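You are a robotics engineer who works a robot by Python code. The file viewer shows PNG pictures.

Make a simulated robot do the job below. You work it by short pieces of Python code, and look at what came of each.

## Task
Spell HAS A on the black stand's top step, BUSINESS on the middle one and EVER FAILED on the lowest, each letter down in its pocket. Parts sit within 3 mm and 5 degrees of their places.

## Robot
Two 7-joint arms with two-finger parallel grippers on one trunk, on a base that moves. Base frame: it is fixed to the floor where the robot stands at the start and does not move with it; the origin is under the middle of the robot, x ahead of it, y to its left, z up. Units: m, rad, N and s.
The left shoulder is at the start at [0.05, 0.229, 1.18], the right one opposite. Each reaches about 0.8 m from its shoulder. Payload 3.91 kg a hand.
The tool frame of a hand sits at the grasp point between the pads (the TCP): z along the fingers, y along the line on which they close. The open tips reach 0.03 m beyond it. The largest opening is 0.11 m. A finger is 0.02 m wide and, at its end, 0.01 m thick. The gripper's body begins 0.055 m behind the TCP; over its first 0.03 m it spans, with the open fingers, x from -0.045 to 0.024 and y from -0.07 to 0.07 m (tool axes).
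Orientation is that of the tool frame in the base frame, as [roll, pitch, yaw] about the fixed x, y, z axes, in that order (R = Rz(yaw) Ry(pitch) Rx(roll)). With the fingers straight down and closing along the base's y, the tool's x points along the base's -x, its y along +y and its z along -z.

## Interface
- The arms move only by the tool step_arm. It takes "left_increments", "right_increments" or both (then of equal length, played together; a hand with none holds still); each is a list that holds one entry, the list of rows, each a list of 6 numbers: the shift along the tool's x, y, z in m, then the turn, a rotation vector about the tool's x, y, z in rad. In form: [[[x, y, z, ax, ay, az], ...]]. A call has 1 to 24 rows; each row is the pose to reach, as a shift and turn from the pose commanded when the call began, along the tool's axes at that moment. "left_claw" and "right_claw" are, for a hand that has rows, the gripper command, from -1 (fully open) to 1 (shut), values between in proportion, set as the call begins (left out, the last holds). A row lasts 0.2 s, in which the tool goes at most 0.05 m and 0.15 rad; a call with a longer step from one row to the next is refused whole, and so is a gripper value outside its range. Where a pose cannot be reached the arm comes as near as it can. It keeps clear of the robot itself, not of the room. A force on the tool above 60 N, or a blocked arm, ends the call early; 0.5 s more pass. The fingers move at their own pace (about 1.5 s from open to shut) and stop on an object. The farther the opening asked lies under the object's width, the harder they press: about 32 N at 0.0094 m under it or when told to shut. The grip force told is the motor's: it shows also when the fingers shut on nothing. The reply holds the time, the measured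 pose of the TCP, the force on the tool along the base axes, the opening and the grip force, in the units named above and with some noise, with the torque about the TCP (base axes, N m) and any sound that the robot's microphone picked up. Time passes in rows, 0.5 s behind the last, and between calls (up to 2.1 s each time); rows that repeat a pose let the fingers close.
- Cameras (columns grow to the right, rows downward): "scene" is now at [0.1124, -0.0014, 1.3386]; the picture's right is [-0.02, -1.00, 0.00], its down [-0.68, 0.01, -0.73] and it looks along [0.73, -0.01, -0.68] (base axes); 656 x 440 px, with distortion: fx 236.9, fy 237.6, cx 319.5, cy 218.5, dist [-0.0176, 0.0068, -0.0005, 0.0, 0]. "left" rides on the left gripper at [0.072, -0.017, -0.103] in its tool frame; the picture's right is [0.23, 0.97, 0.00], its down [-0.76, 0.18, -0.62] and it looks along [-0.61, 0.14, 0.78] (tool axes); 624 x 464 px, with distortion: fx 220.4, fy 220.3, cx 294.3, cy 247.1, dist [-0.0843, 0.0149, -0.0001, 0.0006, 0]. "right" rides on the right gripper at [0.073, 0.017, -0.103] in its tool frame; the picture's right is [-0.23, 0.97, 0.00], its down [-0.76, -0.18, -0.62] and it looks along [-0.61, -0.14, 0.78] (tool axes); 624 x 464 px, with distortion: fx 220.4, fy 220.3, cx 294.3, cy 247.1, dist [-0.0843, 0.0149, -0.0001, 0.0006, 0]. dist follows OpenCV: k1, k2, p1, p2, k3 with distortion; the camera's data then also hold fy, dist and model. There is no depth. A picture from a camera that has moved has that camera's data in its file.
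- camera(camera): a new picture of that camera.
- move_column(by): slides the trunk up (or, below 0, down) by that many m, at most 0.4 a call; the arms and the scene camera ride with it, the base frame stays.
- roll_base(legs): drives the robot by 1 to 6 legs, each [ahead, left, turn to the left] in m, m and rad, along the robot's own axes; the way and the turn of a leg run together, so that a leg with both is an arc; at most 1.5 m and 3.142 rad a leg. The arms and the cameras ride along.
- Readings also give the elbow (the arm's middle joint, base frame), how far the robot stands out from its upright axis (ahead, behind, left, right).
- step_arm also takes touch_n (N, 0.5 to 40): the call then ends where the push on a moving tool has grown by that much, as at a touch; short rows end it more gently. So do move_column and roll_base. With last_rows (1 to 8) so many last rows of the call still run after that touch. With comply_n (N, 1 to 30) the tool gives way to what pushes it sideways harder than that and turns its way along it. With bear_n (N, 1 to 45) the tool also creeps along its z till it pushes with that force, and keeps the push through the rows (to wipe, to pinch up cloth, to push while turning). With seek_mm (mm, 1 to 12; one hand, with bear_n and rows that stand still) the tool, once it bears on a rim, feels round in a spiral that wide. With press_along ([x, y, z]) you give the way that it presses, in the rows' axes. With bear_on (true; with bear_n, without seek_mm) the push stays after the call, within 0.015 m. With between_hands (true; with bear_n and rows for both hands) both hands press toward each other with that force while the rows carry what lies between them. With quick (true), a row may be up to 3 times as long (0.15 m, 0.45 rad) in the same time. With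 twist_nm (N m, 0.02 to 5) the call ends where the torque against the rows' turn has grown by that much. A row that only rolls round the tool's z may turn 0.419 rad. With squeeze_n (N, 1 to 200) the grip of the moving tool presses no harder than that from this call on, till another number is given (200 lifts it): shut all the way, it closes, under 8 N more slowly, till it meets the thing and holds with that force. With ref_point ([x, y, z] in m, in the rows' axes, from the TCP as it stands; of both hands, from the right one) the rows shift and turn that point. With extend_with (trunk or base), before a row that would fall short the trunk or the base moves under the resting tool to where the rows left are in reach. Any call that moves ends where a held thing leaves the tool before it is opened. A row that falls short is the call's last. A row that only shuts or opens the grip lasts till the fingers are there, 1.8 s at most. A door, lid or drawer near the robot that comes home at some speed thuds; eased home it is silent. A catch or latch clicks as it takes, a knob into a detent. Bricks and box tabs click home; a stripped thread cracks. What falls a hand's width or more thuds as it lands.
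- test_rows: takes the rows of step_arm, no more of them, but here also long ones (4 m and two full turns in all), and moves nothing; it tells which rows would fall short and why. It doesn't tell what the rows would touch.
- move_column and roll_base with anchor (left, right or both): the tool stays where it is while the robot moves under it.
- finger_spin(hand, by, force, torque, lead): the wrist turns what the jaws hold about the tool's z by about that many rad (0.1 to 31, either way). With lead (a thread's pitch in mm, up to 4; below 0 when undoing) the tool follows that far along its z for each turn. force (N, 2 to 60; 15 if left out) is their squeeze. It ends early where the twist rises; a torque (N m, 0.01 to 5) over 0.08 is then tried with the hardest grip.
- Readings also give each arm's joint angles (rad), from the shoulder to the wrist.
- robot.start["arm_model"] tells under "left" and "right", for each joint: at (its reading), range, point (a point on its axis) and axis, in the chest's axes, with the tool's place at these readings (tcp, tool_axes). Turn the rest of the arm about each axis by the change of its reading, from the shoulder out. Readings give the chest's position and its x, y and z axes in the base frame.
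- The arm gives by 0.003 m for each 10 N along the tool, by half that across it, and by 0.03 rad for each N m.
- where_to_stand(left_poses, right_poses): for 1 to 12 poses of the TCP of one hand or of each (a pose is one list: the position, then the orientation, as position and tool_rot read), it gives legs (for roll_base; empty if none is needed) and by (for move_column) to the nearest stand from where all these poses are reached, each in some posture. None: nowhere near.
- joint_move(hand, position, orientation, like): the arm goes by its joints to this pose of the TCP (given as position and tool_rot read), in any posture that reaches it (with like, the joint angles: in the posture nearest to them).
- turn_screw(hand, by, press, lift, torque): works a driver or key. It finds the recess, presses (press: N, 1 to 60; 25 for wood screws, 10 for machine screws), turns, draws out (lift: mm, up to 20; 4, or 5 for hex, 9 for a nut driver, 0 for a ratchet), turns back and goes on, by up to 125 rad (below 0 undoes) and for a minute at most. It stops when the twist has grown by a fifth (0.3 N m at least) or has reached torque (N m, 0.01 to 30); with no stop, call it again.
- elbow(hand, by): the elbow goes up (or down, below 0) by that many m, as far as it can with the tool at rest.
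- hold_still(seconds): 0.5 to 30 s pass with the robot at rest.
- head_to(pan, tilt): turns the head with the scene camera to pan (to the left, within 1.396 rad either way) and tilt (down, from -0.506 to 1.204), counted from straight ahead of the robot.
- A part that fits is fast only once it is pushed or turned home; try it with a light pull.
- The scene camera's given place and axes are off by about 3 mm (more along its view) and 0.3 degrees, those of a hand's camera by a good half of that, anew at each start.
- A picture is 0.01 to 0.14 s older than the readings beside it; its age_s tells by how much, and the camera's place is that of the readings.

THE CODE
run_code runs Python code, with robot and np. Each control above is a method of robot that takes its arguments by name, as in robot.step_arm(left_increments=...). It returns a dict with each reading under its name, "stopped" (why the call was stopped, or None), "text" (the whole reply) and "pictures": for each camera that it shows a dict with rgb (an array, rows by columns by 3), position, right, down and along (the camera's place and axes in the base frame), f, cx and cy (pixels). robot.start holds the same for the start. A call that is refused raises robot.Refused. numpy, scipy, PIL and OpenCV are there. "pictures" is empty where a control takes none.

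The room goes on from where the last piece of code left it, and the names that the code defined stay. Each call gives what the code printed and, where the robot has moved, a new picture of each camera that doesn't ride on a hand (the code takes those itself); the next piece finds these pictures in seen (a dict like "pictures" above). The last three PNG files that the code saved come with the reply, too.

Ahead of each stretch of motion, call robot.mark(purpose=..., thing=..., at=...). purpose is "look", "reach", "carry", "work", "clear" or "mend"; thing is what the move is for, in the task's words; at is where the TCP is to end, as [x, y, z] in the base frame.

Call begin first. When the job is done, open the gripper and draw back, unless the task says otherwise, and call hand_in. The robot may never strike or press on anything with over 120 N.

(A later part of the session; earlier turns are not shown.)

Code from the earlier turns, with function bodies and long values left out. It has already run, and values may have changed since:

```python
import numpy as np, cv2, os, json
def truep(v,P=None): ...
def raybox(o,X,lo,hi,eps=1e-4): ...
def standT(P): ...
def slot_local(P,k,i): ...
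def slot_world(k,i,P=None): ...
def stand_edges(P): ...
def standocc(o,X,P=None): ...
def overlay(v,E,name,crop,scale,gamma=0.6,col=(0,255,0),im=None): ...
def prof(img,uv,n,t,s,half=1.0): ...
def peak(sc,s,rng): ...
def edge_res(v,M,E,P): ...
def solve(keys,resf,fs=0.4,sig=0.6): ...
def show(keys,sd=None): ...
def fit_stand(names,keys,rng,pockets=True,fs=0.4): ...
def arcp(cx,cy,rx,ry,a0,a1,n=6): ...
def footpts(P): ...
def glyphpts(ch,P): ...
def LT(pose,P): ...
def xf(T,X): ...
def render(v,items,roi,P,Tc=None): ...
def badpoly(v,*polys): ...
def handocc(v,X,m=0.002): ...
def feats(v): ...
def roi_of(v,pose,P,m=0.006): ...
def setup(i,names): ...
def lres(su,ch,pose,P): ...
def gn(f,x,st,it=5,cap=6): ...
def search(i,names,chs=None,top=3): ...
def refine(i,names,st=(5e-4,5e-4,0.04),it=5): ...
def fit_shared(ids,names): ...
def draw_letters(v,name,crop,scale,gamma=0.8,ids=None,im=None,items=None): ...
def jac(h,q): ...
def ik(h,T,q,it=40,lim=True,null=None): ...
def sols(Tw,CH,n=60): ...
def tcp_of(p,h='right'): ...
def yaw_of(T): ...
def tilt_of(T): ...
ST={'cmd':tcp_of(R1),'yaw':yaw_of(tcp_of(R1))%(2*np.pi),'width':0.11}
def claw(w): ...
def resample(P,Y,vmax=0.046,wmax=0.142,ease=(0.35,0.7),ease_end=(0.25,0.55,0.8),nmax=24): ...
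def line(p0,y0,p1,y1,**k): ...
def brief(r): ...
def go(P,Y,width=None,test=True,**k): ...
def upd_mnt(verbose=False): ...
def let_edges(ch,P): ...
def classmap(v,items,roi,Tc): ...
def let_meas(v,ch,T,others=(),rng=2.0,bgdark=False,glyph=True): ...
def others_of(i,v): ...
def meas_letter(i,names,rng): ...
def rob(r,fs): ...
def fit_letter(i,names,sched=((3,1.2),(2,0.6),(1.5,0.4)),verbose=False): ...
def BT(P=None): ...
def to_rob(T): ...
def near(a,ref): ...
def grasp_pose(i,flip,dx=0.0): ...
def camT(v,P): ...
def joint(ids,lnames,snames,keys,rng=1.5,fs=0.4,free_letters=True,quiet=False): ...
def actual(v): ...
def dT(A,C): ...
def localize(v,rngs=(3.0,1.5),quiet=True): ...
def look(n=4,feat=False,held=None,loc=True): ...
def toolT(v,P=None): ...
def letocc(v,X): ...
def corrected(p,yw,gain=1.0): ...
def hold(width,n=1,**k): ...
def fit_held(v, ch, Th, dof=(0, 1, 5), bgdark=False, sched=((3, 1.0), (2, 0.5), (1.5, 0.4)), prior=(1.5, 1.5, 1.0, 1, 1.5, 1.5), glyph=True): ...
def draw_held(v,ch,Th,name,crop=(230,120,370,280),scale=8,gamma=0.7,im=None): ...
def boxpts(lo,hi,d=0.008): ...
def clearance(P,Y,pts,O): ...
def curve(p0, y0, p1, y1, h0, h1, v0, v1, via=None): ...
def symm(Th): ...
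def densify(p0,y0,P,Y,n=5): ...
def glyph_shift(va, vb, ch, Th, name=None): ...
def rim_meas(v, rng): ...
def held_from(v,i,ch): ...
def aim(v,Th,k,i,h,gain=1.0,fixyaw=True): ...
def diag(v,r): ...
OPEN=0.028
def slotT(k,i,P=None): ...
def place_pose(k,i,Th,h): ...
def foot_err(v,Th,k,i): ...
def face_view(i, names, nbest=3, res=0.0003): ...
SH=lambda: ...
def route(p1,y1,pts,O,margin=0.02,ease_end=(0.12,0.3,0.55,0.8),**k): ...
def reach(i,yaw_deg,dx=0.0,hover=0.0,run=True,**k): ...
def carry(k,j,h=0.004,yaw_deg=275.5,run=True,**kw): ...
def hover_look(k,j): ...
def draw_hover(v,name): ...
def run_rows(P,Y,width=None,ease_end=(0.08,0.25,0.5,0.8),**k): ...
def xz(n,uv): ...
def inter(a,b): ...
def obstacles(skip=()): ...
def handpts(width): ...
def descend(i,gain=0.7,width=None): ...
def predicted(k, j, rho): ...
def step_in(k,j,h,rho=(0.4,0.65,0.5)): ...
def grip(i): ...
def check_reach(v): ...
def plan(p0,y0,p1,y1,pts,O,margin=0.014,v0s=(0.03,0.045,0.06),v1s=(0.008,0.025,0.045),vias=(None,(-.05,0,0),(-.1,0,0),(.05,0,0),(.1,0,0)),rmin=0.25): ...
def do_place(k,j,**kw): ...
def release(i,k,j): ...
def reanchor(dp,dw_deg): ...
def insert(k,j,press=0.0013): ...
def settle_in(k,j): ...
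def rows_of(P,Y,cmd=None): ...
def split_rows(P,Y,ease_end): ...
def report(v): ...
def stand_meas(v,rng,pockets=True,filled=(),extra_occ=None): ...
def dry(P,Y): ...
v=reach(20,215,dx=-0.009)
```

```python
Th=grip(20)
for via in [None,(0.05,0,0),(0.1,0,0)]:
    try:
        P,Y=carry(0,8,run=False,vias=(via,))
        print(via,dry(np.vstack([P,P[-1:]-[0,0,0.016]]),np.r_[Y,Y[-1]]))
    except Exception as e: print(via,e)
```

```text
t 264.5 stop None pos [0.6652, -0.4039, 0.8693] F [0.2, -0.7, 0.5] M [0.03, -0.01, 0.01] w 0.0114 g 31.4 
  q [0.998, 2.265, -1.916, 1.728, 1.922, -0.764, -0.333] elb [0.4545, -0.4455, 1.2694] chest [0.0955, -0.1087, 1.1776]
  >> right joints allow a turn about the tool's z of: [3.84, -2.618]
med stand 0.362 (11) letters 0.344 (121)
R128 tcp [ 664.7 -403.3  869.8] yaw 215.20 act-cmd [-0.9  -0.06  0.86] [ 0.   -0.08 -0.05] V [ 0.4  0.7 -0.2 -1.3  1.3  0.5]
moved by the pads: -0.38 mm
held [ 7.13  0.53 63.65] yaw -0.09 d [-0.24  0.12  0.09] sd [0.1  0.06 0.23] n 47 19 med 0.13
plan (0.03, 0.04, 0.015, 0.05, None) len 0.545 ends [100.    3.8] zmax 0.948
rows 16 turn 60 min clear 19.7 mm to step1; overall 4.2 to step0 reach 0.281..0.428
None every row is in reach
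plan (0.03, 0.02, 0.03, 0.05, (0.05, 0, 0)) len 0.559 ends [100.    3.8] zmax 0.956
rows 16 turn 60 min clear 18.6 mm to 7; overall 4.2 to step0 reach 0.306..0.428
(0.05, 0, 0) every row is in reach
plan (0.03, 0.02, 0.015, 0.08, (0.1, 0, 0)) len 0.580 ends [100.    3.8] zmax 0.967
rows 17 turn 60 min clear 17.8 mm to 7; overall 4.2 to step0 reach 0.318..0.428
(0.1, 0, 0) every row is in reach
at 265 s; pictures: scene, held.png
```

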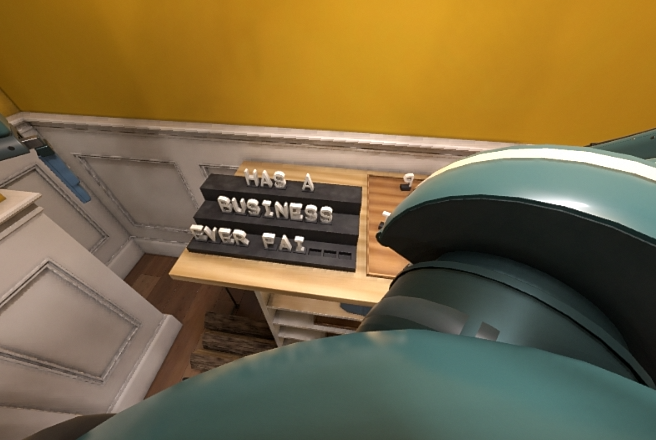

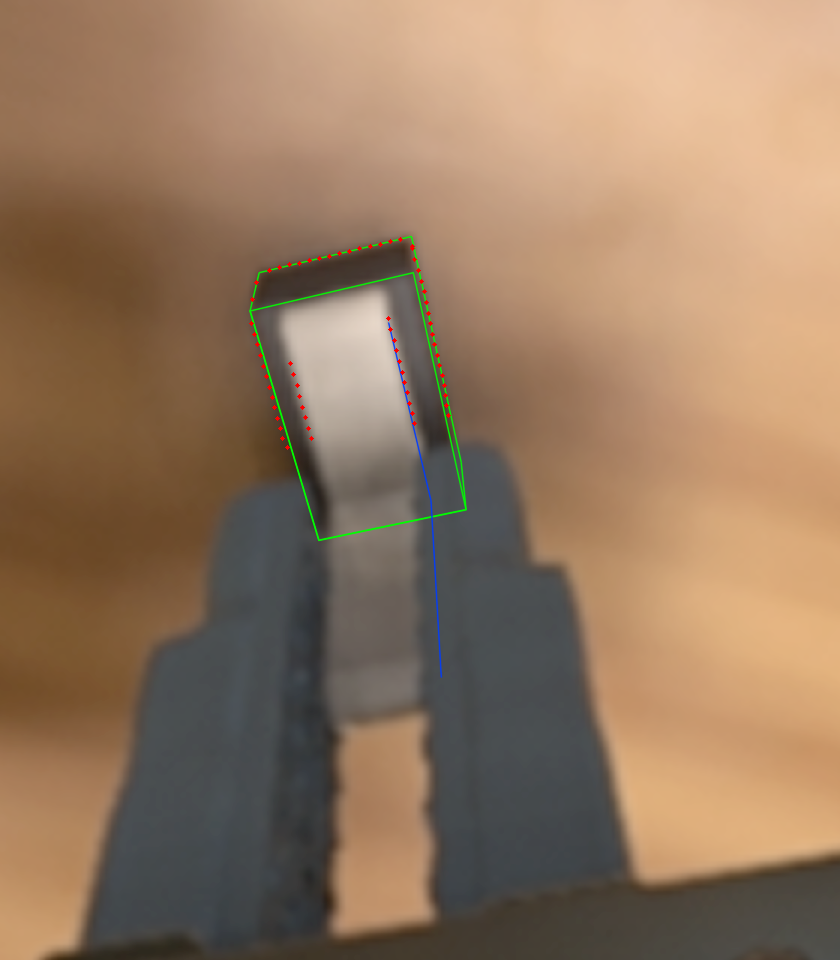

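```python
v=carry(0,8,vias=((0.05,0,0),)); draw_hover(v,'a.png'); report(v)
```

```text
plan (0.03, 0.02, 0.03, 0.05, (0.05, 0, 0)) len 0.559 ends [100.    3.8] zmax 0.956
rows 16 turn 60 min clear 18.6 mm to 7; overall 4.2 to step0 reach 0.306..0.428
t 268.2 stop None pos [0.5452, 0.0439, 0.8873] F [0.5, -0.4, -0.1] M [0.03, 0.0, -0.05] w 0.0114 g 31.8 
  q [0.775, 1.232, -1.016, 2.115, 1.26, -1.52, 0.197] elb [0.6136, -0.2464, 1.0981] chest [0.0955, -0.1086, 1.1773]
  >> right joints allow a turn about the tool's z of: [2.793, -3.142]
med stand 0.200 (102) letters 0.000 (0)
R129 tcp [545.7  44.5 887. ] yaw 275.44 act-cmd [-0.11  0.4   0.07] [-0.09  0.19  0.04] V [-1.6  0.3  1.5 -0.1  1.6 -0.7]
R129 act [-0.11  0.4   0.07] [-0.09  0.19  0.04] | cam [-1.7  -0.62  1.03] | read [-0.63 -0.18  0.39] | fk [-1.79 -0.82  3.24]
glyph shift px [0.05 0.14] corr 0.96
foot vs pocket mm [ 0.24 -0.64  3.88] deg [-0.2  -0.14  0.04]
{'e0': (26, -0.15), 'e2': (3, -0.2), 'e4': (9, -0.15), 'e1': (12, 0.19), 'e6': (6, -0.76), 'e8': (10, -0.02), 'e5': (8, -0.51), 'e9': (7, 0.21), '0.9B0.5': (3, -0.36), '0.9L0.5': (3, -0.46), '0.10B0.5': (3, -0.16), '0.10R0.5': (3, 0.65), '0.9F0.0': (4, 0.21), '0.9R0.0': (4, 0.38), '0.10F0.0': (4, 0.48)}
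at 268 s; pictures: scene, a.png
```

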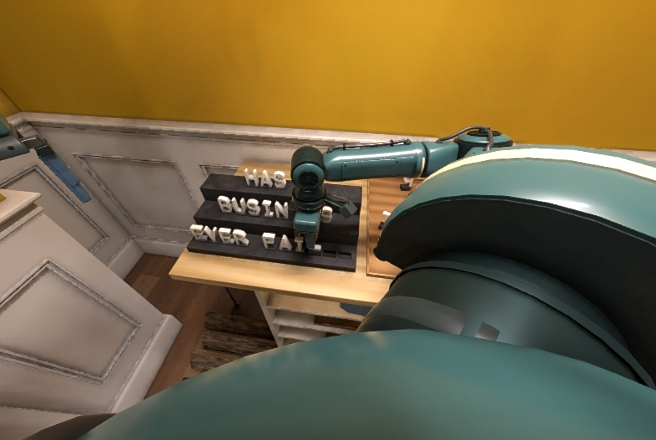

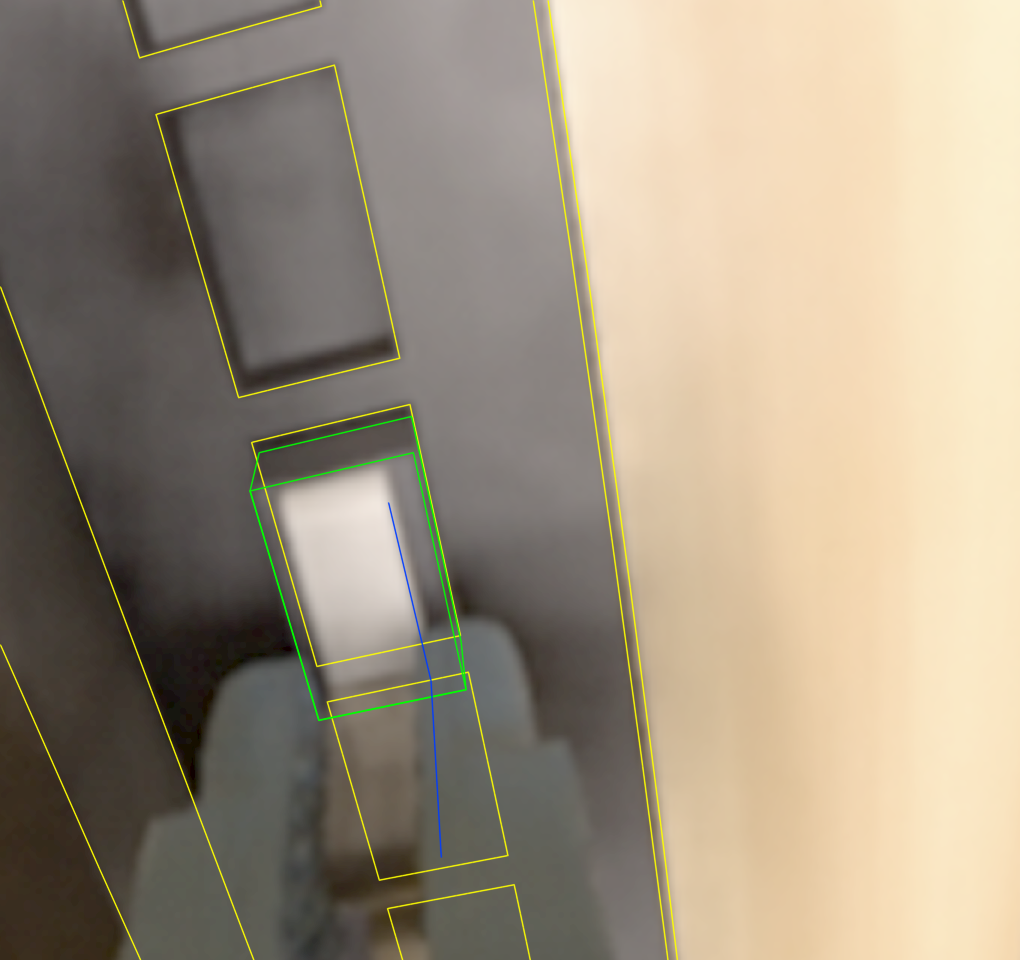

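```python
ok=settle_in(0,8); draw_hover(ST['v'],'a.png')
reach(23,144,dx=-0.002,run=False);
```

```text
t 269.5 stop None pos [0.5443, 0.0442, 0.8727] F [0.3, 0.0, 0.5] M [0.02, -0.02, 0.01] w 0.0113 g 32.1 
  q [0.749, 1.22, -1.033, 2.096, 1.227, -1.489, 0.19] elb [0.6129, -0.2469, 1.0952] chest [0.0954, -0.1087, 1.1773]
  >> right joints allow a turn about the tool's z of: [2.793, -3.142]
med stand 0.223 (88) letters 0.000 (0)
R130 tcp [546.   44.2 871.7] yaw 275.51 act-cmd [-0.18 -0.1   0.18] [-0.06  0.17  0.11] V [-0.5  0.9  0.8 -0.4  2.2 -0.5]
R130 act [-0.18 -0.1   0.18] [-0.06  0.17  0.11] | cam [-0.57 -1.33  0.19] | read [-1.93 -0.13  1.13] | fk [-2.32 -0.89  3.4 ]
glyph shift px [0.12 0.38] corr 0.95
foot vs pocket mm [  0.49  -0.31 -11.35] deg [-0.17 -0.11  0.11]
IN
plan (0.03, 0.02, 0.045, 0.012, None) len 0.340 ends [7.6 6.2] zmax 0.925
rows 21 turn -131 min clear 21.8 mm to step1; overall 6.2 to 23 reach 0.246..0.341
every row is in reach
at 269 s; pictures: scene, a.png
```

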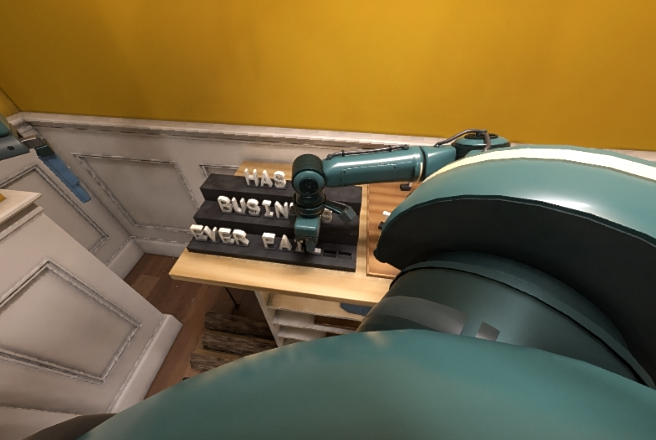

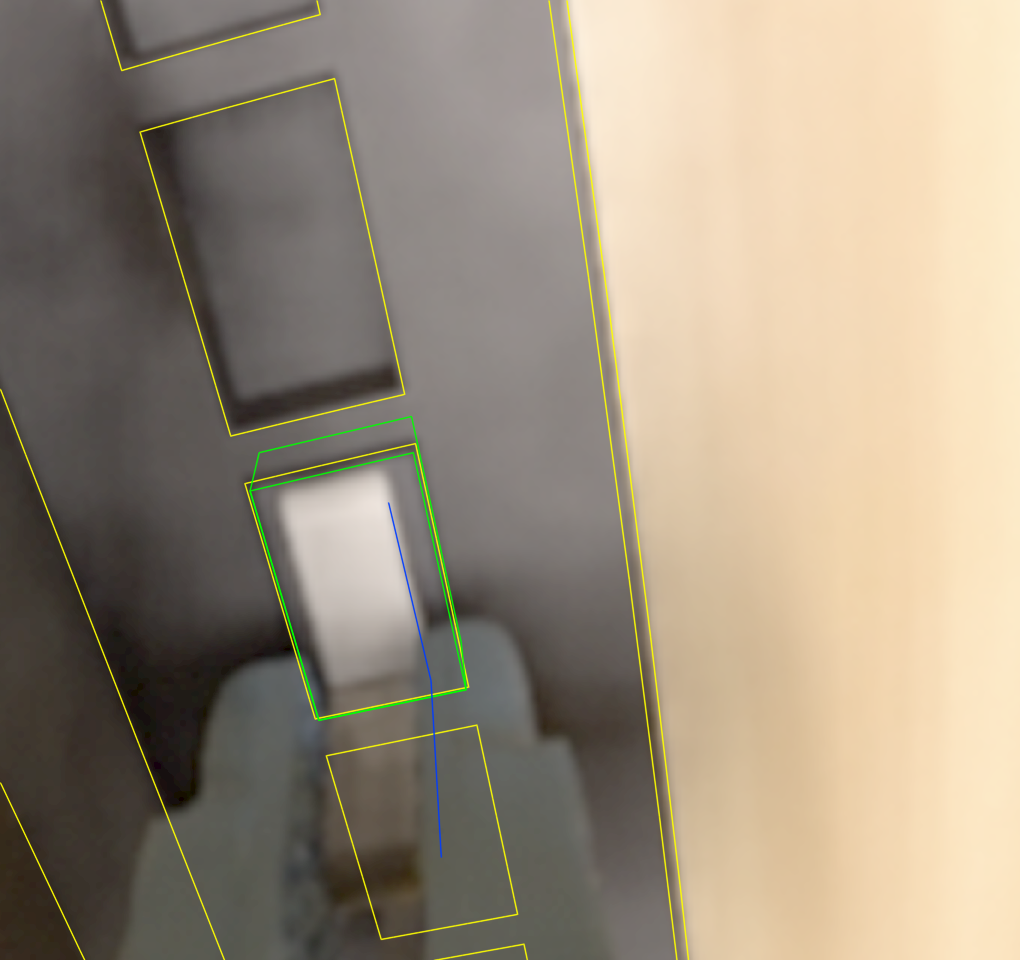

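```python
v=release(20,0,8)
v=reach(23,144,dx=-0.002); check_reach(v); Th=grip(23)
for via in [None,(0.05,0,0)]:
    try:
        P,Y=carry(0,9,run=False,vias=(via,))
        print(via,dry(np.vstack([P,P[-1:]-[0,0,0.016]]),np.r_[Y,Y[-1]]))
    except Exception as e: print(via,e)
```

```text
t 270.2 stop None pos [0.5445, 0.0437, 0.8714] F [0.4, -0.1, 0.3] M [-0.02, 0.0, 0.0] w 0.028 g 0.1 
  q [0.747, 1.22, -1.033, 2.094, 1.225, -1.485, 0.19] elb [0.6129, -0.2469, 1.0952] chest [0.0955, -0.1086, 1.1773]
  >> right joints allow a turn about the tool's z of: [2.793, -3.142]
med stand 0.285 (86) letters 0.000 (0)
R131 tcp [546.2  44.5 870.5] yaw 275.27 act-cmd [ 0.02  0.21 -1.03] [-0.12  0.17 -0.13] V [-1.5  0.3  0.2  0.5  0.6  0.8]
plan (0.03, 0.04, 0.045, 0.012, None) len 0.348 ends [7.4 6.2] zmax 0.936
rows 21 turn -131 min clear 22.7 mm to 20; overall 6.2 to 23 reach 0.245..0.341
t 274.8 stop None pos [0.5574, -0.2081, 0.87] F [-0.3, -0.9, 0.5] M [0.04, 0.02, 0.01] w 0.028 g 0.1 
  q [0.693, 2.114, -1.571, 2.37, 1.281, -0.728, 2.046] elb [0.511, -0.4002, 1.2892] chest [0.0956, -0.1086, 1.1774]
  >> right joints allow a turn about the tool's z of: [1.047, -6.283]
med stand 0.132 (26) letters 0.146 (145)
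R132 tcp [ 556.3 -206.7  869.5] yaw 144.33 act-cmd [-1.33  0.63  0.54] [ 0.15  0.2  -0.07] V [-0.4 -0.3 -0.9  0.2 -0.8  2.2]
R132 act [-1.33  0.63  0.54] [ 0.15  0.2  -0.07] | cam [-0.43  0.28  0.03] | read [-0.24 -0.81  1.03] | fk [-1.59 -0.93  3.44]
letter in tool [ 0.74  2.05 63.35]
held [ 0.65  2.09 63.35] yaw -0.73 d [-0.08 -0.03  0.66] sd [0.11 0.09 0.43] n 32 53 med 0.21
t 275.5 stop None pos [0.5572, -0.2081, 0.87] F [-0.3, -0.4, -0.2] M [0.05, 0.01, 0.01] w 0.0117 g 31.9 
  q [0.691, 2.112, -1.569, 2.372, 1.276, -0.737, 2.054] elb [0.5137, -0.4002, 1.2885] chest [0.0955, -0.1086, 1.1774]
  >> right joints allow a turn about the tool's z of: [1.047, -6.283]
med stand 0.124 (27) letters 0.097 (59)
R133 tcp [ 555.7 -206.7  869.8] yaw 144.27 act-cmd [-1.95  0.6   0.78] [-0.22  0.04 -0.13] V [ 0.2 -0.6 -1.2  0.6  0.3 -0. ]
moved by the pads: -2.03 mm
held [ 0.45  0.64 63.57] yaw 0.01 d [-0.18  0.01 -0.01] sd [0.11 0.06 0.23] n 31 12 med 0.11
plan (0.03, 0.02, 0.015, 0.012, None) len 0.264 ends [100.    3.8] zmax 0.918
rows 21 turn 131 min clear 18.6 mm to 20; overall 4.2 to step0 reach 0.249..0.311
None every row is in reach
plan (0.03, 0.04, 0.03, 0.05, (0.05, 0, 0)) len 0.333 ends [100.    3.8] zmax 0.960
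rows 21 turn 131 min clear 22.8 mm to 20; overall 4.2 to step0 reach 0.252..0.311
(0.05, 0, 0) every row is in reach
at 276 s; pictures: scene, held.png
```

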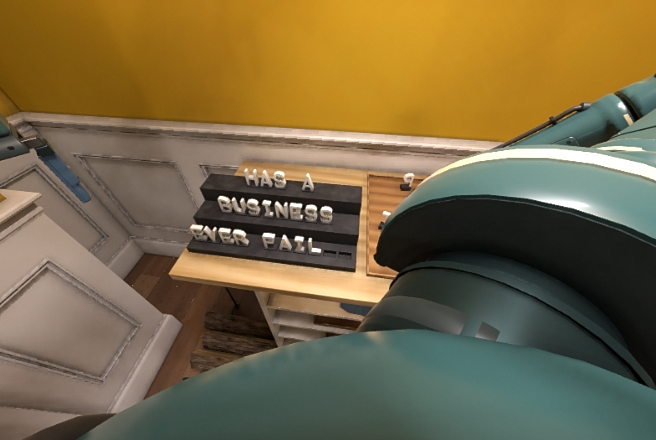

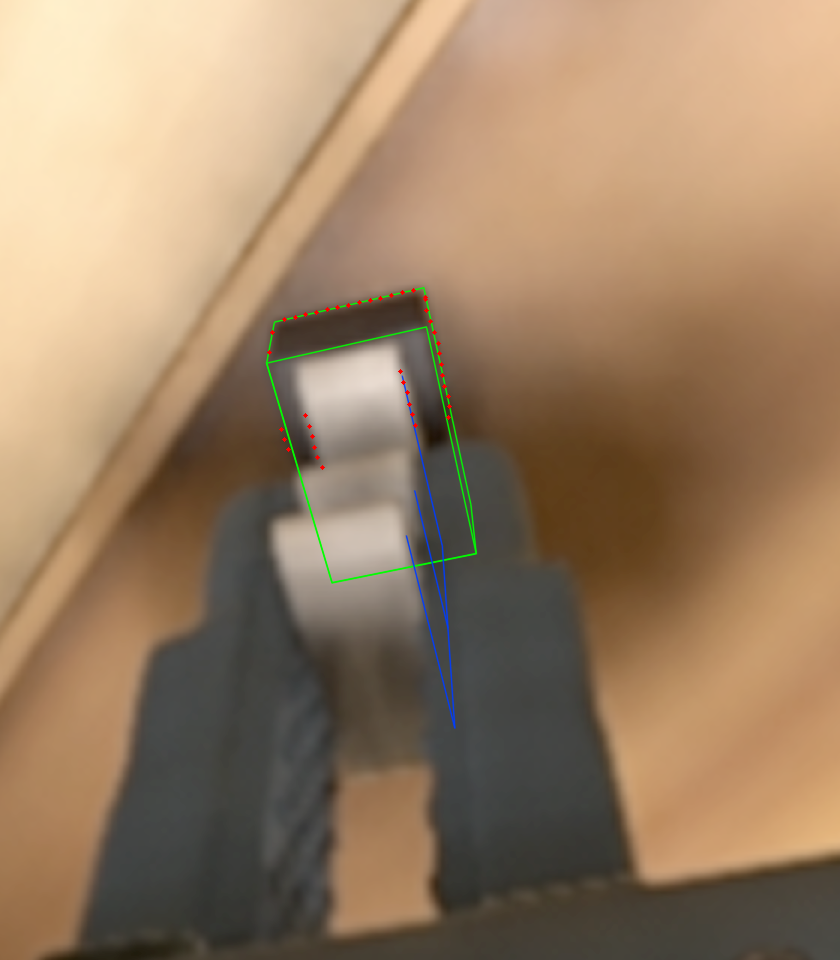

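```python
v=carry(0,9,v1s=(0.025,0.04)); draw_hover(v,'a.png'); report(v)
```

```text
plan (0.03, 0.02, 0.025, 0.012, None) len 0.274 ends [100.    3.8] zmax 0.923
rows 21 turn 131 min clear 18.7 mm to 20; overall 4.2 to step0 reach 0.248..0.311
t 280.1 stop None pos [0.5505, -0.0008, 0.8865] F [-0.4, 0.2, -0.5] M [0.01, 0.0, -0.01] w 0.0117 g 31.9 
  q [0.618, 1.4, -0.927, 2.208, 1.279, -1.417, 0.157] elb [0.605, -0.2926, 1.1314] chest [0.0955, -0.1087, 1.1781]
  >> right joints allow a turn about the tool's z of: [2.793, -3.142]
med stand 0.155 (67) letters 0.000 (0)
R134 tcp [551.2  -0.3 886.4] yaw 275.41 act-cmd [ 0.92  1.08 -0.45] [-0.14  0.16 -0.08] V [ 0.9  0.7  1.1 -0.4  2.2 -0.1]
R134 act [ 0.92  1.08 -0.45] [-0.14  0.16 -0.08] | cam [ 1.9  -0.3  -0.07] | read [ 0.21  0.57 -0.33] | fk [-0.71 -0.4   1.81]
glyph shift px [ 0.05 -0.22] corr 0.95
foot vs pocket mm [-0.29  0.47  3.35] deg [-0.17 -0.22 -0.08]
{'e0': (19, -0.12), 'e4': (1, -0.07), 'e1': (4, 0.41), 'e8': (8, -0.12), 'e5': (10, -0.48), 'e9': (8, 0.06), '0.10B0.5': (3, -0.28), '0.10L0.0': (3, 0.08), '0.10L1.0': (3, -0.41), '0.10F0.0': (4, 0.32), '0.10R0.0': (4, 0.06)}
at 280 s; pictures: scene, a.png
```

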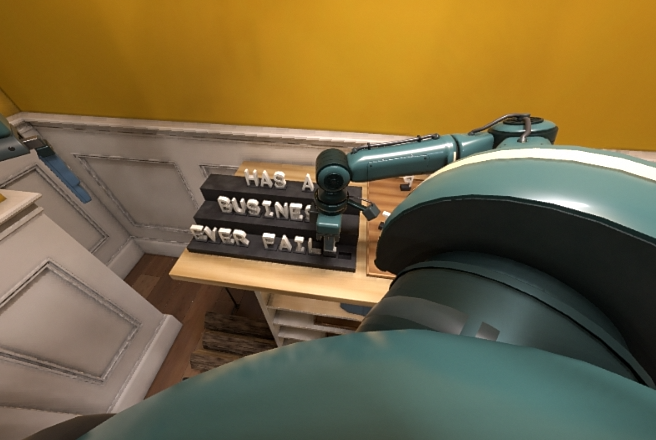

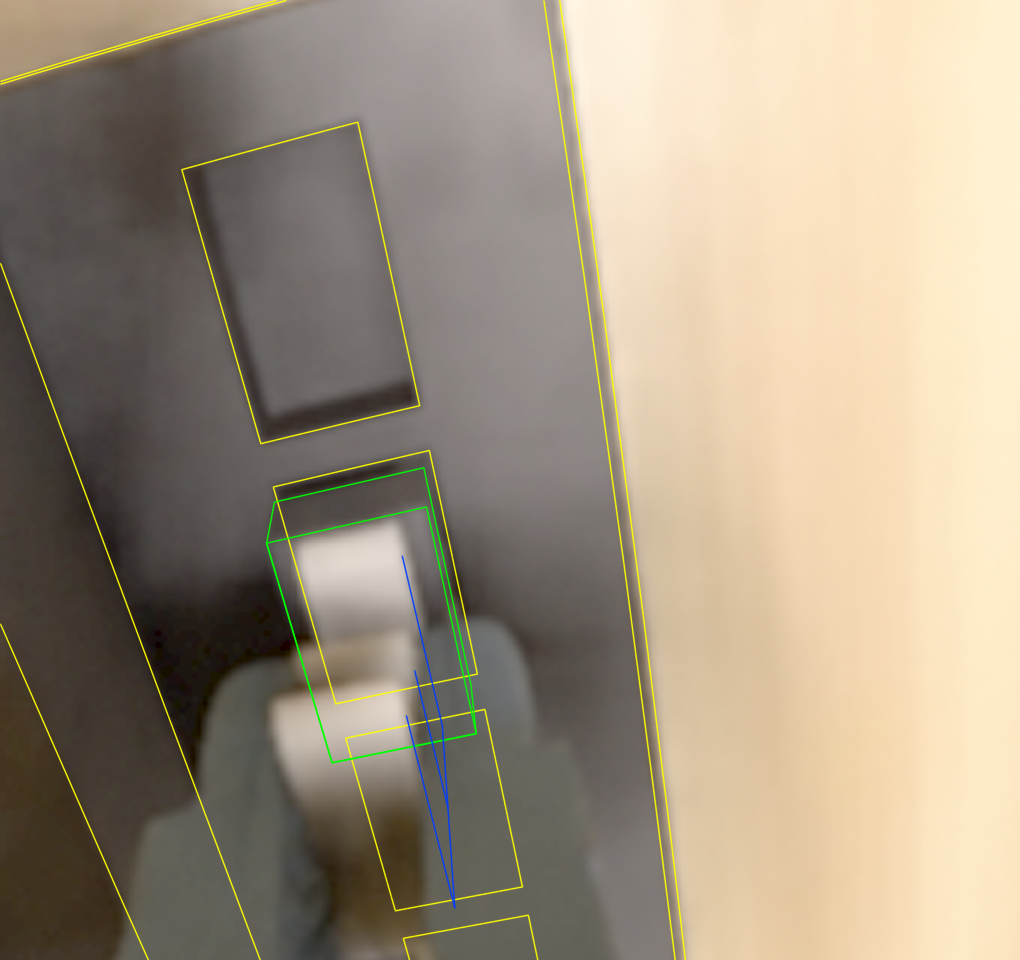

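```python
ok=settle_in(0,9); draw_hover(ST['v'],'a.png')
reach(2,140,dx=-0.005,run=False);
```

```text
t 281.5 stop None pos [0.5488, -0.0017, 0.8729] F [-0.2, 2.9, 1.4] M [0.12, 0.03, -0.01] w 0.0117 g 31.6 
  q [0.59, 1.391, -0.946, 2.196, 1.243, -1.379, 0.159] elb [0.6029, -0.2899, 1.124] chest [0.0954, -0.1085, 1.1781]
  >> right joints allow a turn about the tool's z of: [2.793, -3.142]
med stand 0.244 (61) letters 0.000 (0)
R135 tcp [550.3  -1.1 871.8] yaw 275.39 act-cmd [ 0.37  0.52 -0.03] [ 0.24  0.19 -0.1 ] V [ 0.6  0.4  1.6 -0.1  2.2 -0.3]
R135 act [ 0.37  0.52 -0.03] [ 0.24  0.19 -0.1 ] | cam [ 1.03 -0.95  0.94] | read [-1.14 -0.09  1.08] | fk [-1.54 -0.99  2.49]
glyph shift px [0.05 0.01] corr 0.96
foot vs pocket mm [  0.02  -0.5  -11.24] deg [-0.16  0.16 -0.1 ]
IN
plan (0.03, 0.02, 0.045, 0.012, (-0.05, 0, 0)) len 0.496 ends [8.3 6.2] zmax 0.926
rows 22 turn -136 min clear 20.0 mm to step1; overall 6.2 to 2 reach 0.302..0.552
every row is in reach
at 282 s; pictures: scene, a.png
```

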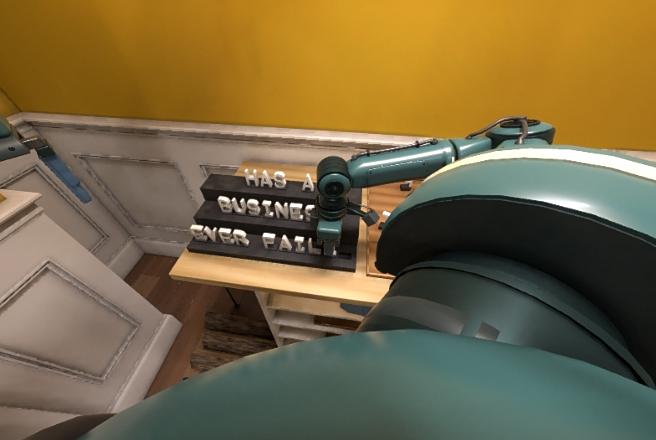

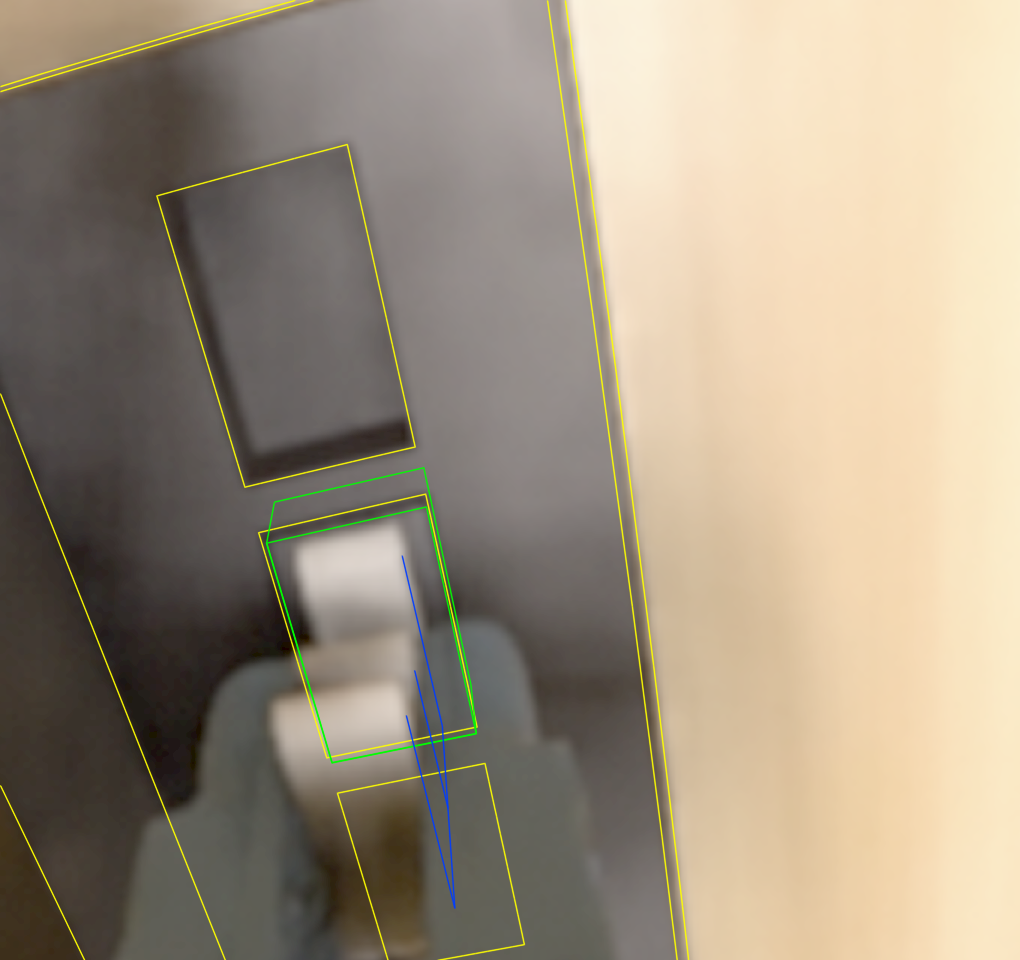

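```python
v=release(23,0,9); vrel9=v
v=reach(2,140,dx=-0.005); check_reach(v); Th=grip(2)
```

```text
t 282.3 stop None pos [0.5487, -0.0018, 0.8726] F [-0.2, -0.4, 0.1] M [-0.01, -0.03, -0.01] w 0.0274 g 0.1 
  q [0.59, 1.388, -0.948, 2.194, 1.241, -1.388, 0.161] elb [0.6036, -0.2939, 1.1248] chest [0.0955, -0.1087, 1.1781]
  >> right joints allow a turn about the tool's z of: [2.793, -3.142]
med stand 0.247 (53) letters 0.000 (0)
R136 tcp [550.3  -1.6 871.2] yaw 275.40 act-cmd [ 0.33  0.   -0.57] [-0.15  0.09 -0.09] V [0.3 0.5 1.4 0.  1.5 0.1]
plan (0.03, 0.02, 0.045, 0.03, (-0.05, 0, 0)) len 0.504 ends [7.9 6.2] zmax 0.940
rows 22 turn -136 min clear 15.0 mm to 23; overall 6.2 to 2 reach 0.302..0.552
t 287.1 stop None pos [0.8476, -0.2752, 0.8686] F [0.1, 0.5, -0.2] M [-0.03, 0.03, -0.01] w 0.0274 g 0.1 
  q [0.59, 1.674, -1.23, 1.037, 2.007, -1.087, 1.011] elb [0.5854, -0.3408, 1.1901] chest [0.0956, -0.1087, 1.1778]
  >> right joints allow a turn about the tool's z of: [1.92, -4.014]
med stand 0.000 (0) letters 0.183 (199)
R137 tcp [ 847.3 -274.   868.6] yaw 139.88 act-cmd [-1.91  0.68 -0.38] [-0.13  0.36  0.06] V [ 0.2  0.2  0.1  0.3 -0.7  0.6]
R137 act [-1.91  0.68 -0.38] [-0.13  0.36  0.06] | cam [-2.12  0.78 -0.4 ] | read [-1.6  -0.51 -0.37] | fk [-2.09 -1.09  2.6 ]
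letter in tool [ 3.44  2.84 62.41]
held [ 3.37  2.82 62.41] yaw -0.13 d [-0.07  0.02  0.19] sd [0.1  0.12 0.58] n 32 39 med 0.20
t 287.9 stop None pos [0.8476, -0.2752, 0.8685] F [-0.4, 0.2, -0.4] M [0.02, 0.03, 0.0] w 0.0118 g 31.9 
  q [0.59, 1.674, -1.23, 1.037, 2.007, -1.087, 1.011] elb [0.5854, -0.3408, 1.1901] chest [0.0955, -0.1087, 1.1778]
  >> right joints allow a turn about the tool's z of: [1.92, -4.014]
med stand 0.000 (0) letters 0.144 (128)
R138 tcp [ 847.3 -274.   868.7] yaw 139.93 act-cmd [-1.93  0.67 -0.3 ] [-0.17  0.35  0.11] V [ 0.1  0.4 -0.1 -0.1 -0.4 -0.2]
moved by the pads: -2.24 mm
held [ 3.01  0.59 62.49] yaw -0.11 d [-0.45  0.06  0.11] sd [0.1  0.07 0.23] n 28 13 med 0.23
at 288 s; pictures: scene, held.png
```

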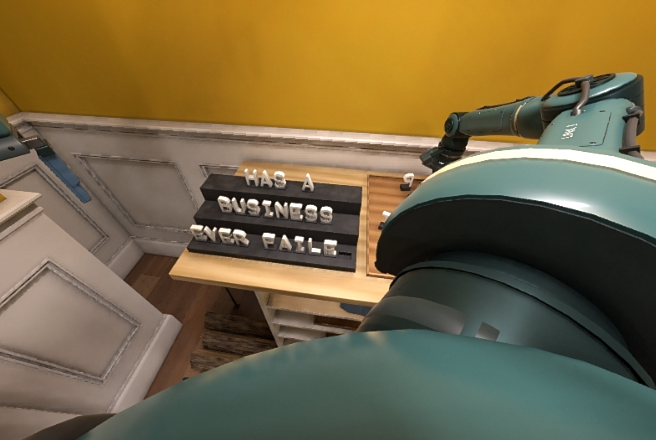

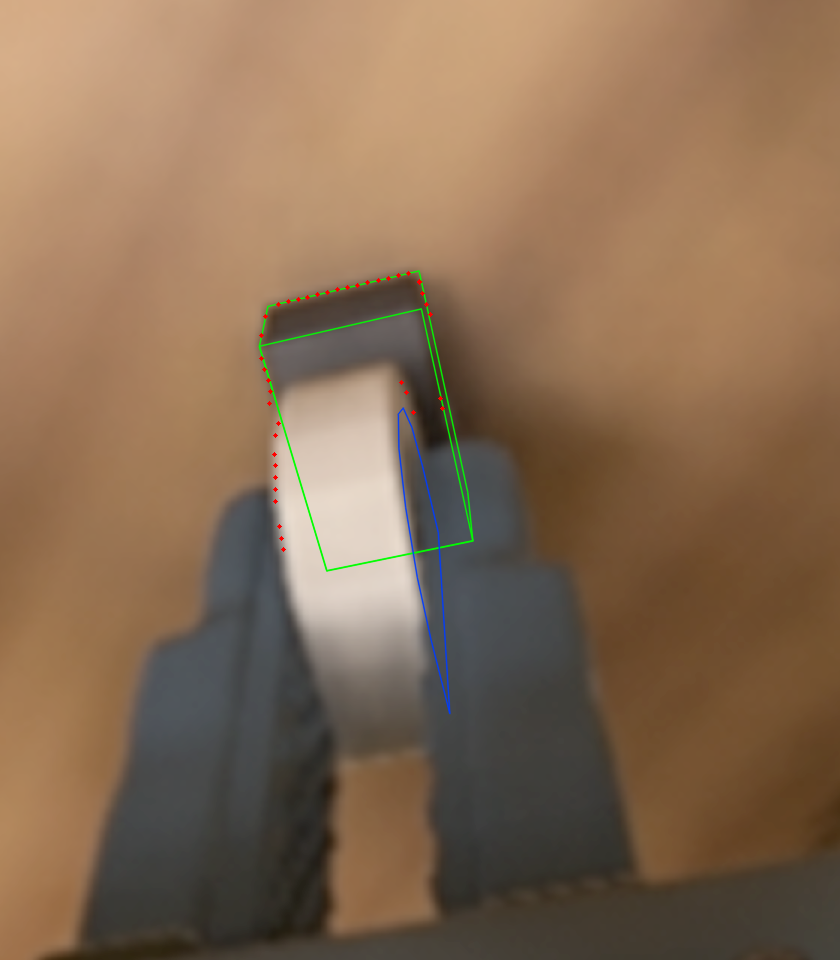

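```python
v=carry(0,10); draw_hover(v,'a.png'); report(v)
```

```text
plan (0.03, 0.04, 0.03, 0.05, None) len 0.476 ends [50.3  3.8] zmax 0.957
rows 22 turn 136 min clear 15.3 mm to 23; overall 4.2 to step0 reach 0.284..0.551
t 292.6 stop None pos [0.5535, -0.0379, 0.8858] F [0.4, 0.1, -0.8] M [0.02, -0.01, -0.01] w 0.0118 g 31.5 
  q [0.567, 1.557, -0.969, 2.271, 1.295, -1.276, 0.129] elb [0.5967, -0.3223, 1.1675] chest [0.0969, -0.1078, 1.1798]
  >> right joints allow a turn about the tool's z of: [2.793, -2.967]
med stand 0.274 (60) letters 0.160 (178)
R139 tcp [554.2 -37.  885.2] yaw 275.47 act-cmd [ 0.5   0.6  -0.59] [-0.19 -0.11  0.1 ] V [ 0.3  0.8  1.1  1.8  1.  -2.7]
R139 act [ 0.5   0.6  -0.59] [-0.19 -0.11  0.1 ] | cam [ 0.72 -0.58 -0.06] | read [-0.24 -0.27  0.05] | fk [-1.36 -0.74 -0.38]
glyph shift px [0.65 0.36] corr 0.93
foot vs pocket mm [0.25 0.3  3.22] deg [ 0.09 -0.04  0.1 ]
{'e0': (14, -0.15), 'e8': (3, 0.29), 'e5': (9, -0.68), 'e9': (8, 0.65), 'e13': (26, 0.12)}
at 293 s; pictures: scene, a.png
```

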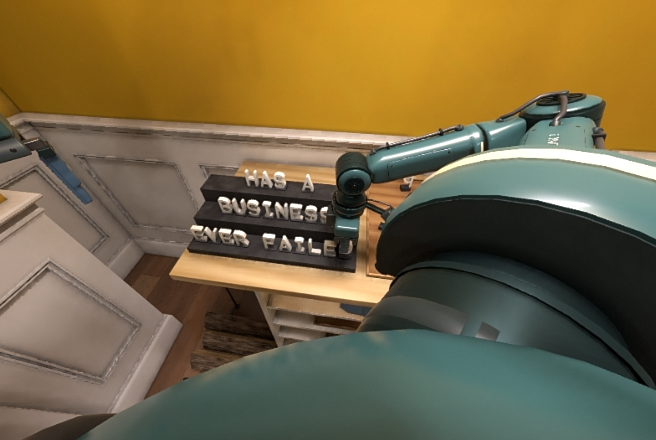

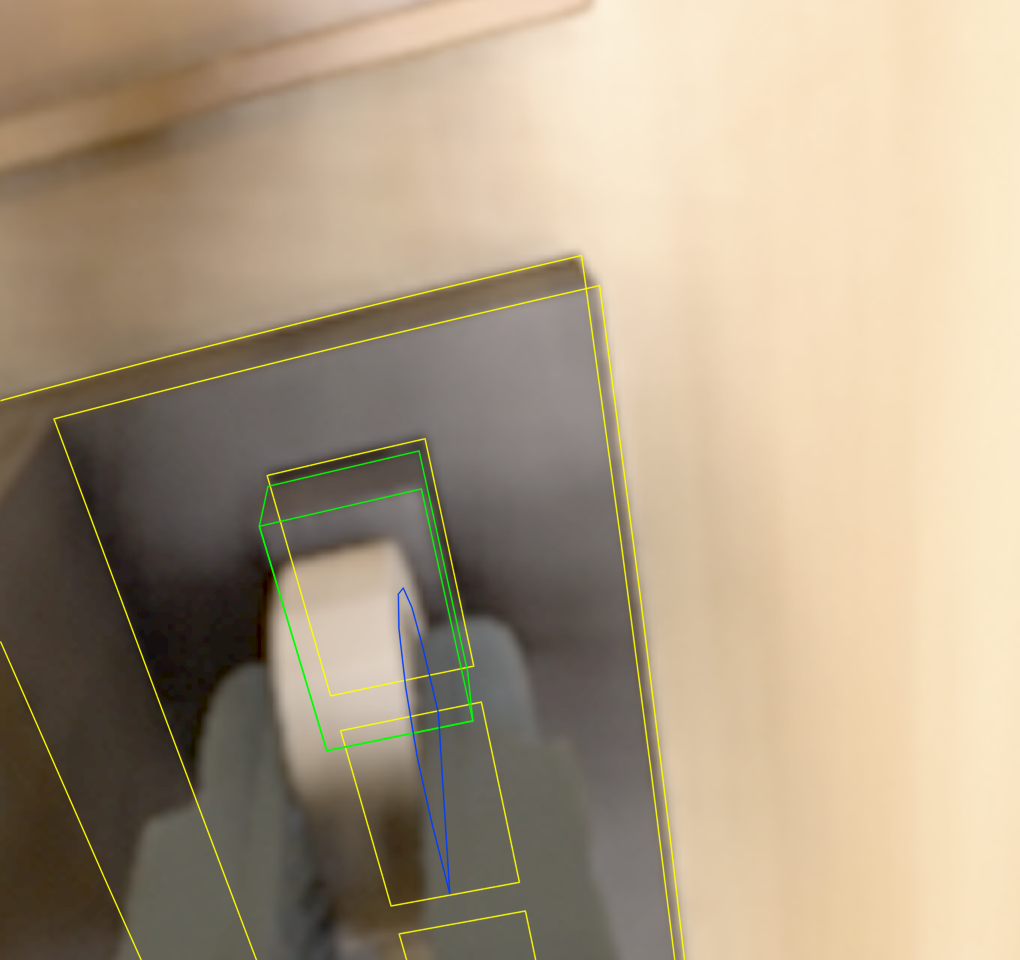

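```python
ok=settle_in(0,10); draw_hover(ST['v'],'a.png')
```

```text
t 294.0 stop None pos [0.554, -0.0377, 0.8725] F [0.4, -0.2, 0.2] M [0.0, -0.01, -0.01] w 0.0118 g 32.2 
  q [0.545, 1.538, -0.988, 2.255, 1.257, -1.251, 0.134] elb [0.5981, -0.3219, 1.1625] chest [0.0968, -0.1078, 1.1798]
  >> right joints allow a turn about the tool's z of: [2.793, -3.142]
med stand 0.078 (55) letters 0.000 (0)
R140 tcp [553.4 -37.5 871.2] yaw 275.29 act-cmd [ 0.07 -0.04  0.37] [ 0.09 -0.12 -0.08] V [-0.7  0.2  1.  -0.  -0.1 -0.1]
R140 act [ 0.07 -0.04  0.37] [ 0.09 -0.12 -0.08] | cam [-0.7  -0.68  1.01] | read [ 0.63 -0.28  1.68] | fk [-1.51 -0.92  1.36]
glyph shift px [0.63 0.59] corr 0.95
foot vs pocket mm [  0.3   -0.5  -10.78] deg [ 0.13  0.23 -0.08]
IN
at 294 s; pictures: scene, a.png
```

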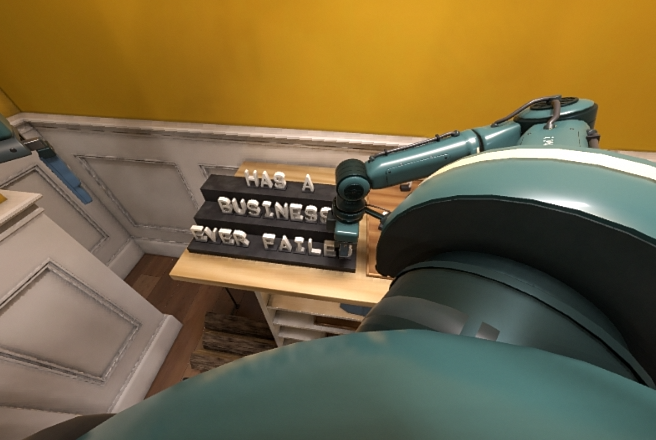

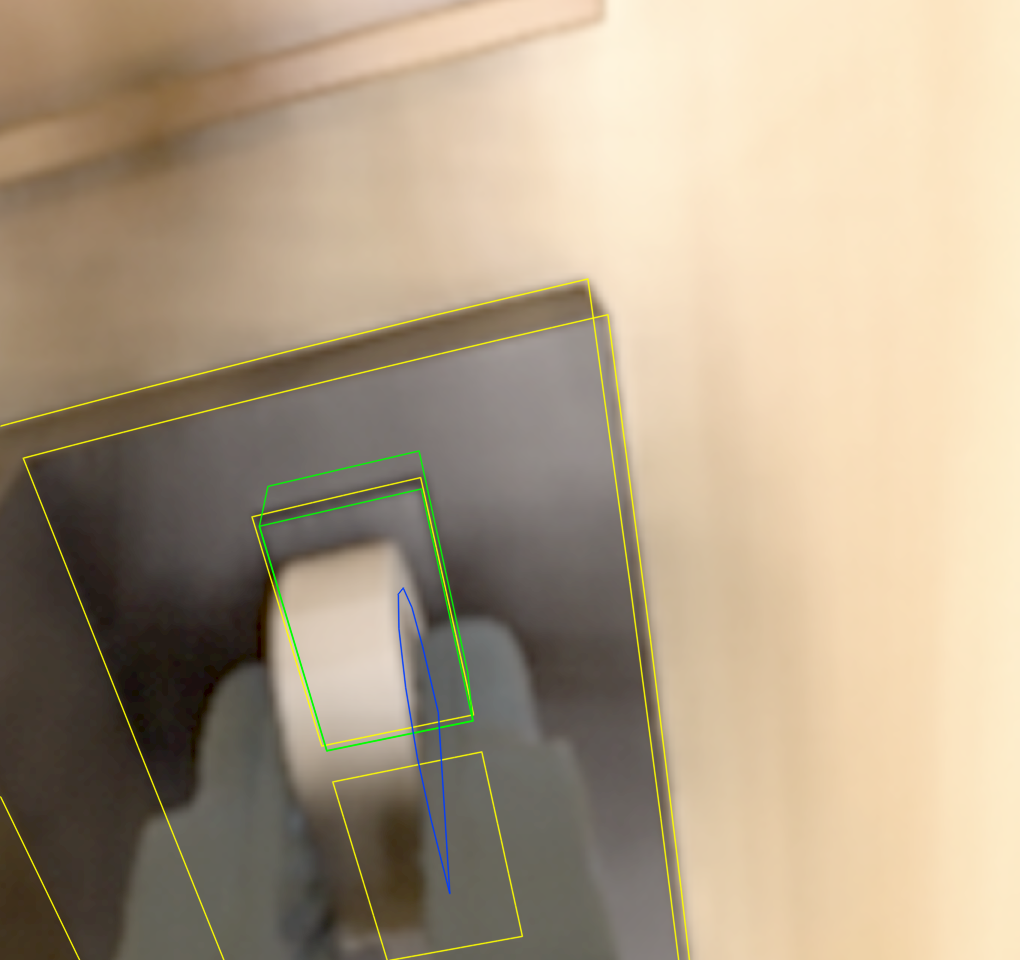

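```python
v=release(2,0,10)
c=ST['cmd'][:3,3].copy(); y0=ST['yaw']
pe=np.array([0.485,0.07,1.02]); ye=np.radians(200)
pm=c+[-0.012,0.004,0.115]; ym=y0-0.12
t=np.linspace(0,1,40); s=np.clip((t-0.4)/0.6,0,1)**2
Pd=np.c_[c[:2]+(pm[:2]-c[:2])*s[:,None],c[2]+(pm[2]-c[2])*t]; Yd=y0+(ym-y0)*s
P1,Y1=resample(Pd,Yd,vmax=0.04,ease=(0.35,0.7),ease_end=(0.6,))
P2,Y2=line(pm,ym,pe,ye,ease=(0.6,))
D,who=clearance(*densify(c,y0,P1,Y1),handpts(OPEN),obstacles()); print('clear',D.min(),who[D.argmin()])
D2,who=clearance(*densify(pm,ym,P2,Y2),handpts(0.11),obstacles()); print('clear',D2.min(),who[D2.argmin()])
tx=robot.test_rows(right_increments=[rows_of(np.vstack([P1,P2]),np.r_[Y1,Y2])])['text']; print(len(P1),len(P2),tx)
assert D.min()>0.005 and D2.min()>0.03 and 'every row is in reach' in tx
robot.mark(purpose='clear',thing='letter D',at=[float(x) for x in pe])
r=go(P1,Y1); assert not r['stopped']
r=go(P2,Y2,width=0.11)
vf=look(); 
from PIL import Image
im=robot.camera(camera='right')['pictures']['right']['rgb']
Image.fromarray(im[::-1,::-1]).resize((1872,1392),Image.LANCZOS).save('final_hand.png')
```

```text
t 294.8 stop None pos [0.554, -0.0377, 0.8725] F [-0.2, 0.7, 0.2] M [-0.03, 0.02, -0.01] w 0.0279 g 0.1 
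  q [0.545, 1.538, -0.988, 2.255, 1.257, -1.251, 0.134] elb [0.5981, -0.3219, 1.1625] chest [0.0968, -0.1079, 1.1798]
  >> right joints allow a turn about the tool's z of: [2.793, -3.142]
med stand 0.087 (48) letters 0.000 (0)
R141 tcp [553.4 -37.5 871.1] yaw 275.30 act-cmd [ 0.04 -0.06  0.11] [ 0.08 -0.11 -0.08] V [-0.7  0.2  0.9  0.   0.  -0. ]
clear 0.00781313020012136 2
clear 0.05312493462142422 13
5 11 every row is in reach
t 296.2 stop None pos [0.5414, -0.0346, 0.9879] F [0.2, 0.1, -0.5] M [-0.01, -0.02, -0.03] w 0.0279 g 0.1 
  q [0.731, 1.628, -0.761, 2.372, 1.583, -1.518, 0.253] elb [0.5912, -0.3332, 1.1916] chest [0.0968, -0.1078, 1.1798]
  >> right joints allow a turn about the tool's z of: [2.618, -3.142]
t 298.9 stop None pos [0.4842, 0.0695, 1.0204] F [-0.3, -0.3, -0.1] M [0.0, 0.02, 0.0] w 0.11 g 0.1 
  q [1.206, 1.079, -1.035, 2.236, 1.569, -1.845, 1.805] elb [0.625, -0.1814, 1.1304] chest [0.096, -0.1077, 1.1778]
  >> right joints allow a turn about the tool's z of: [1.047, -4.712]
med stand 0.141 (158) letters 0.375 (19)
R142 tcp [ 484.    70.  1020.6] yaw 199.87 act-cmd [-1.03  0.05  0.57] [-0.2  -0.01 -0.13] V [0.5 0.1 0.8 0.1 0.5 0.3]
at 299 s; pictures: scene, final_hand.png
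```

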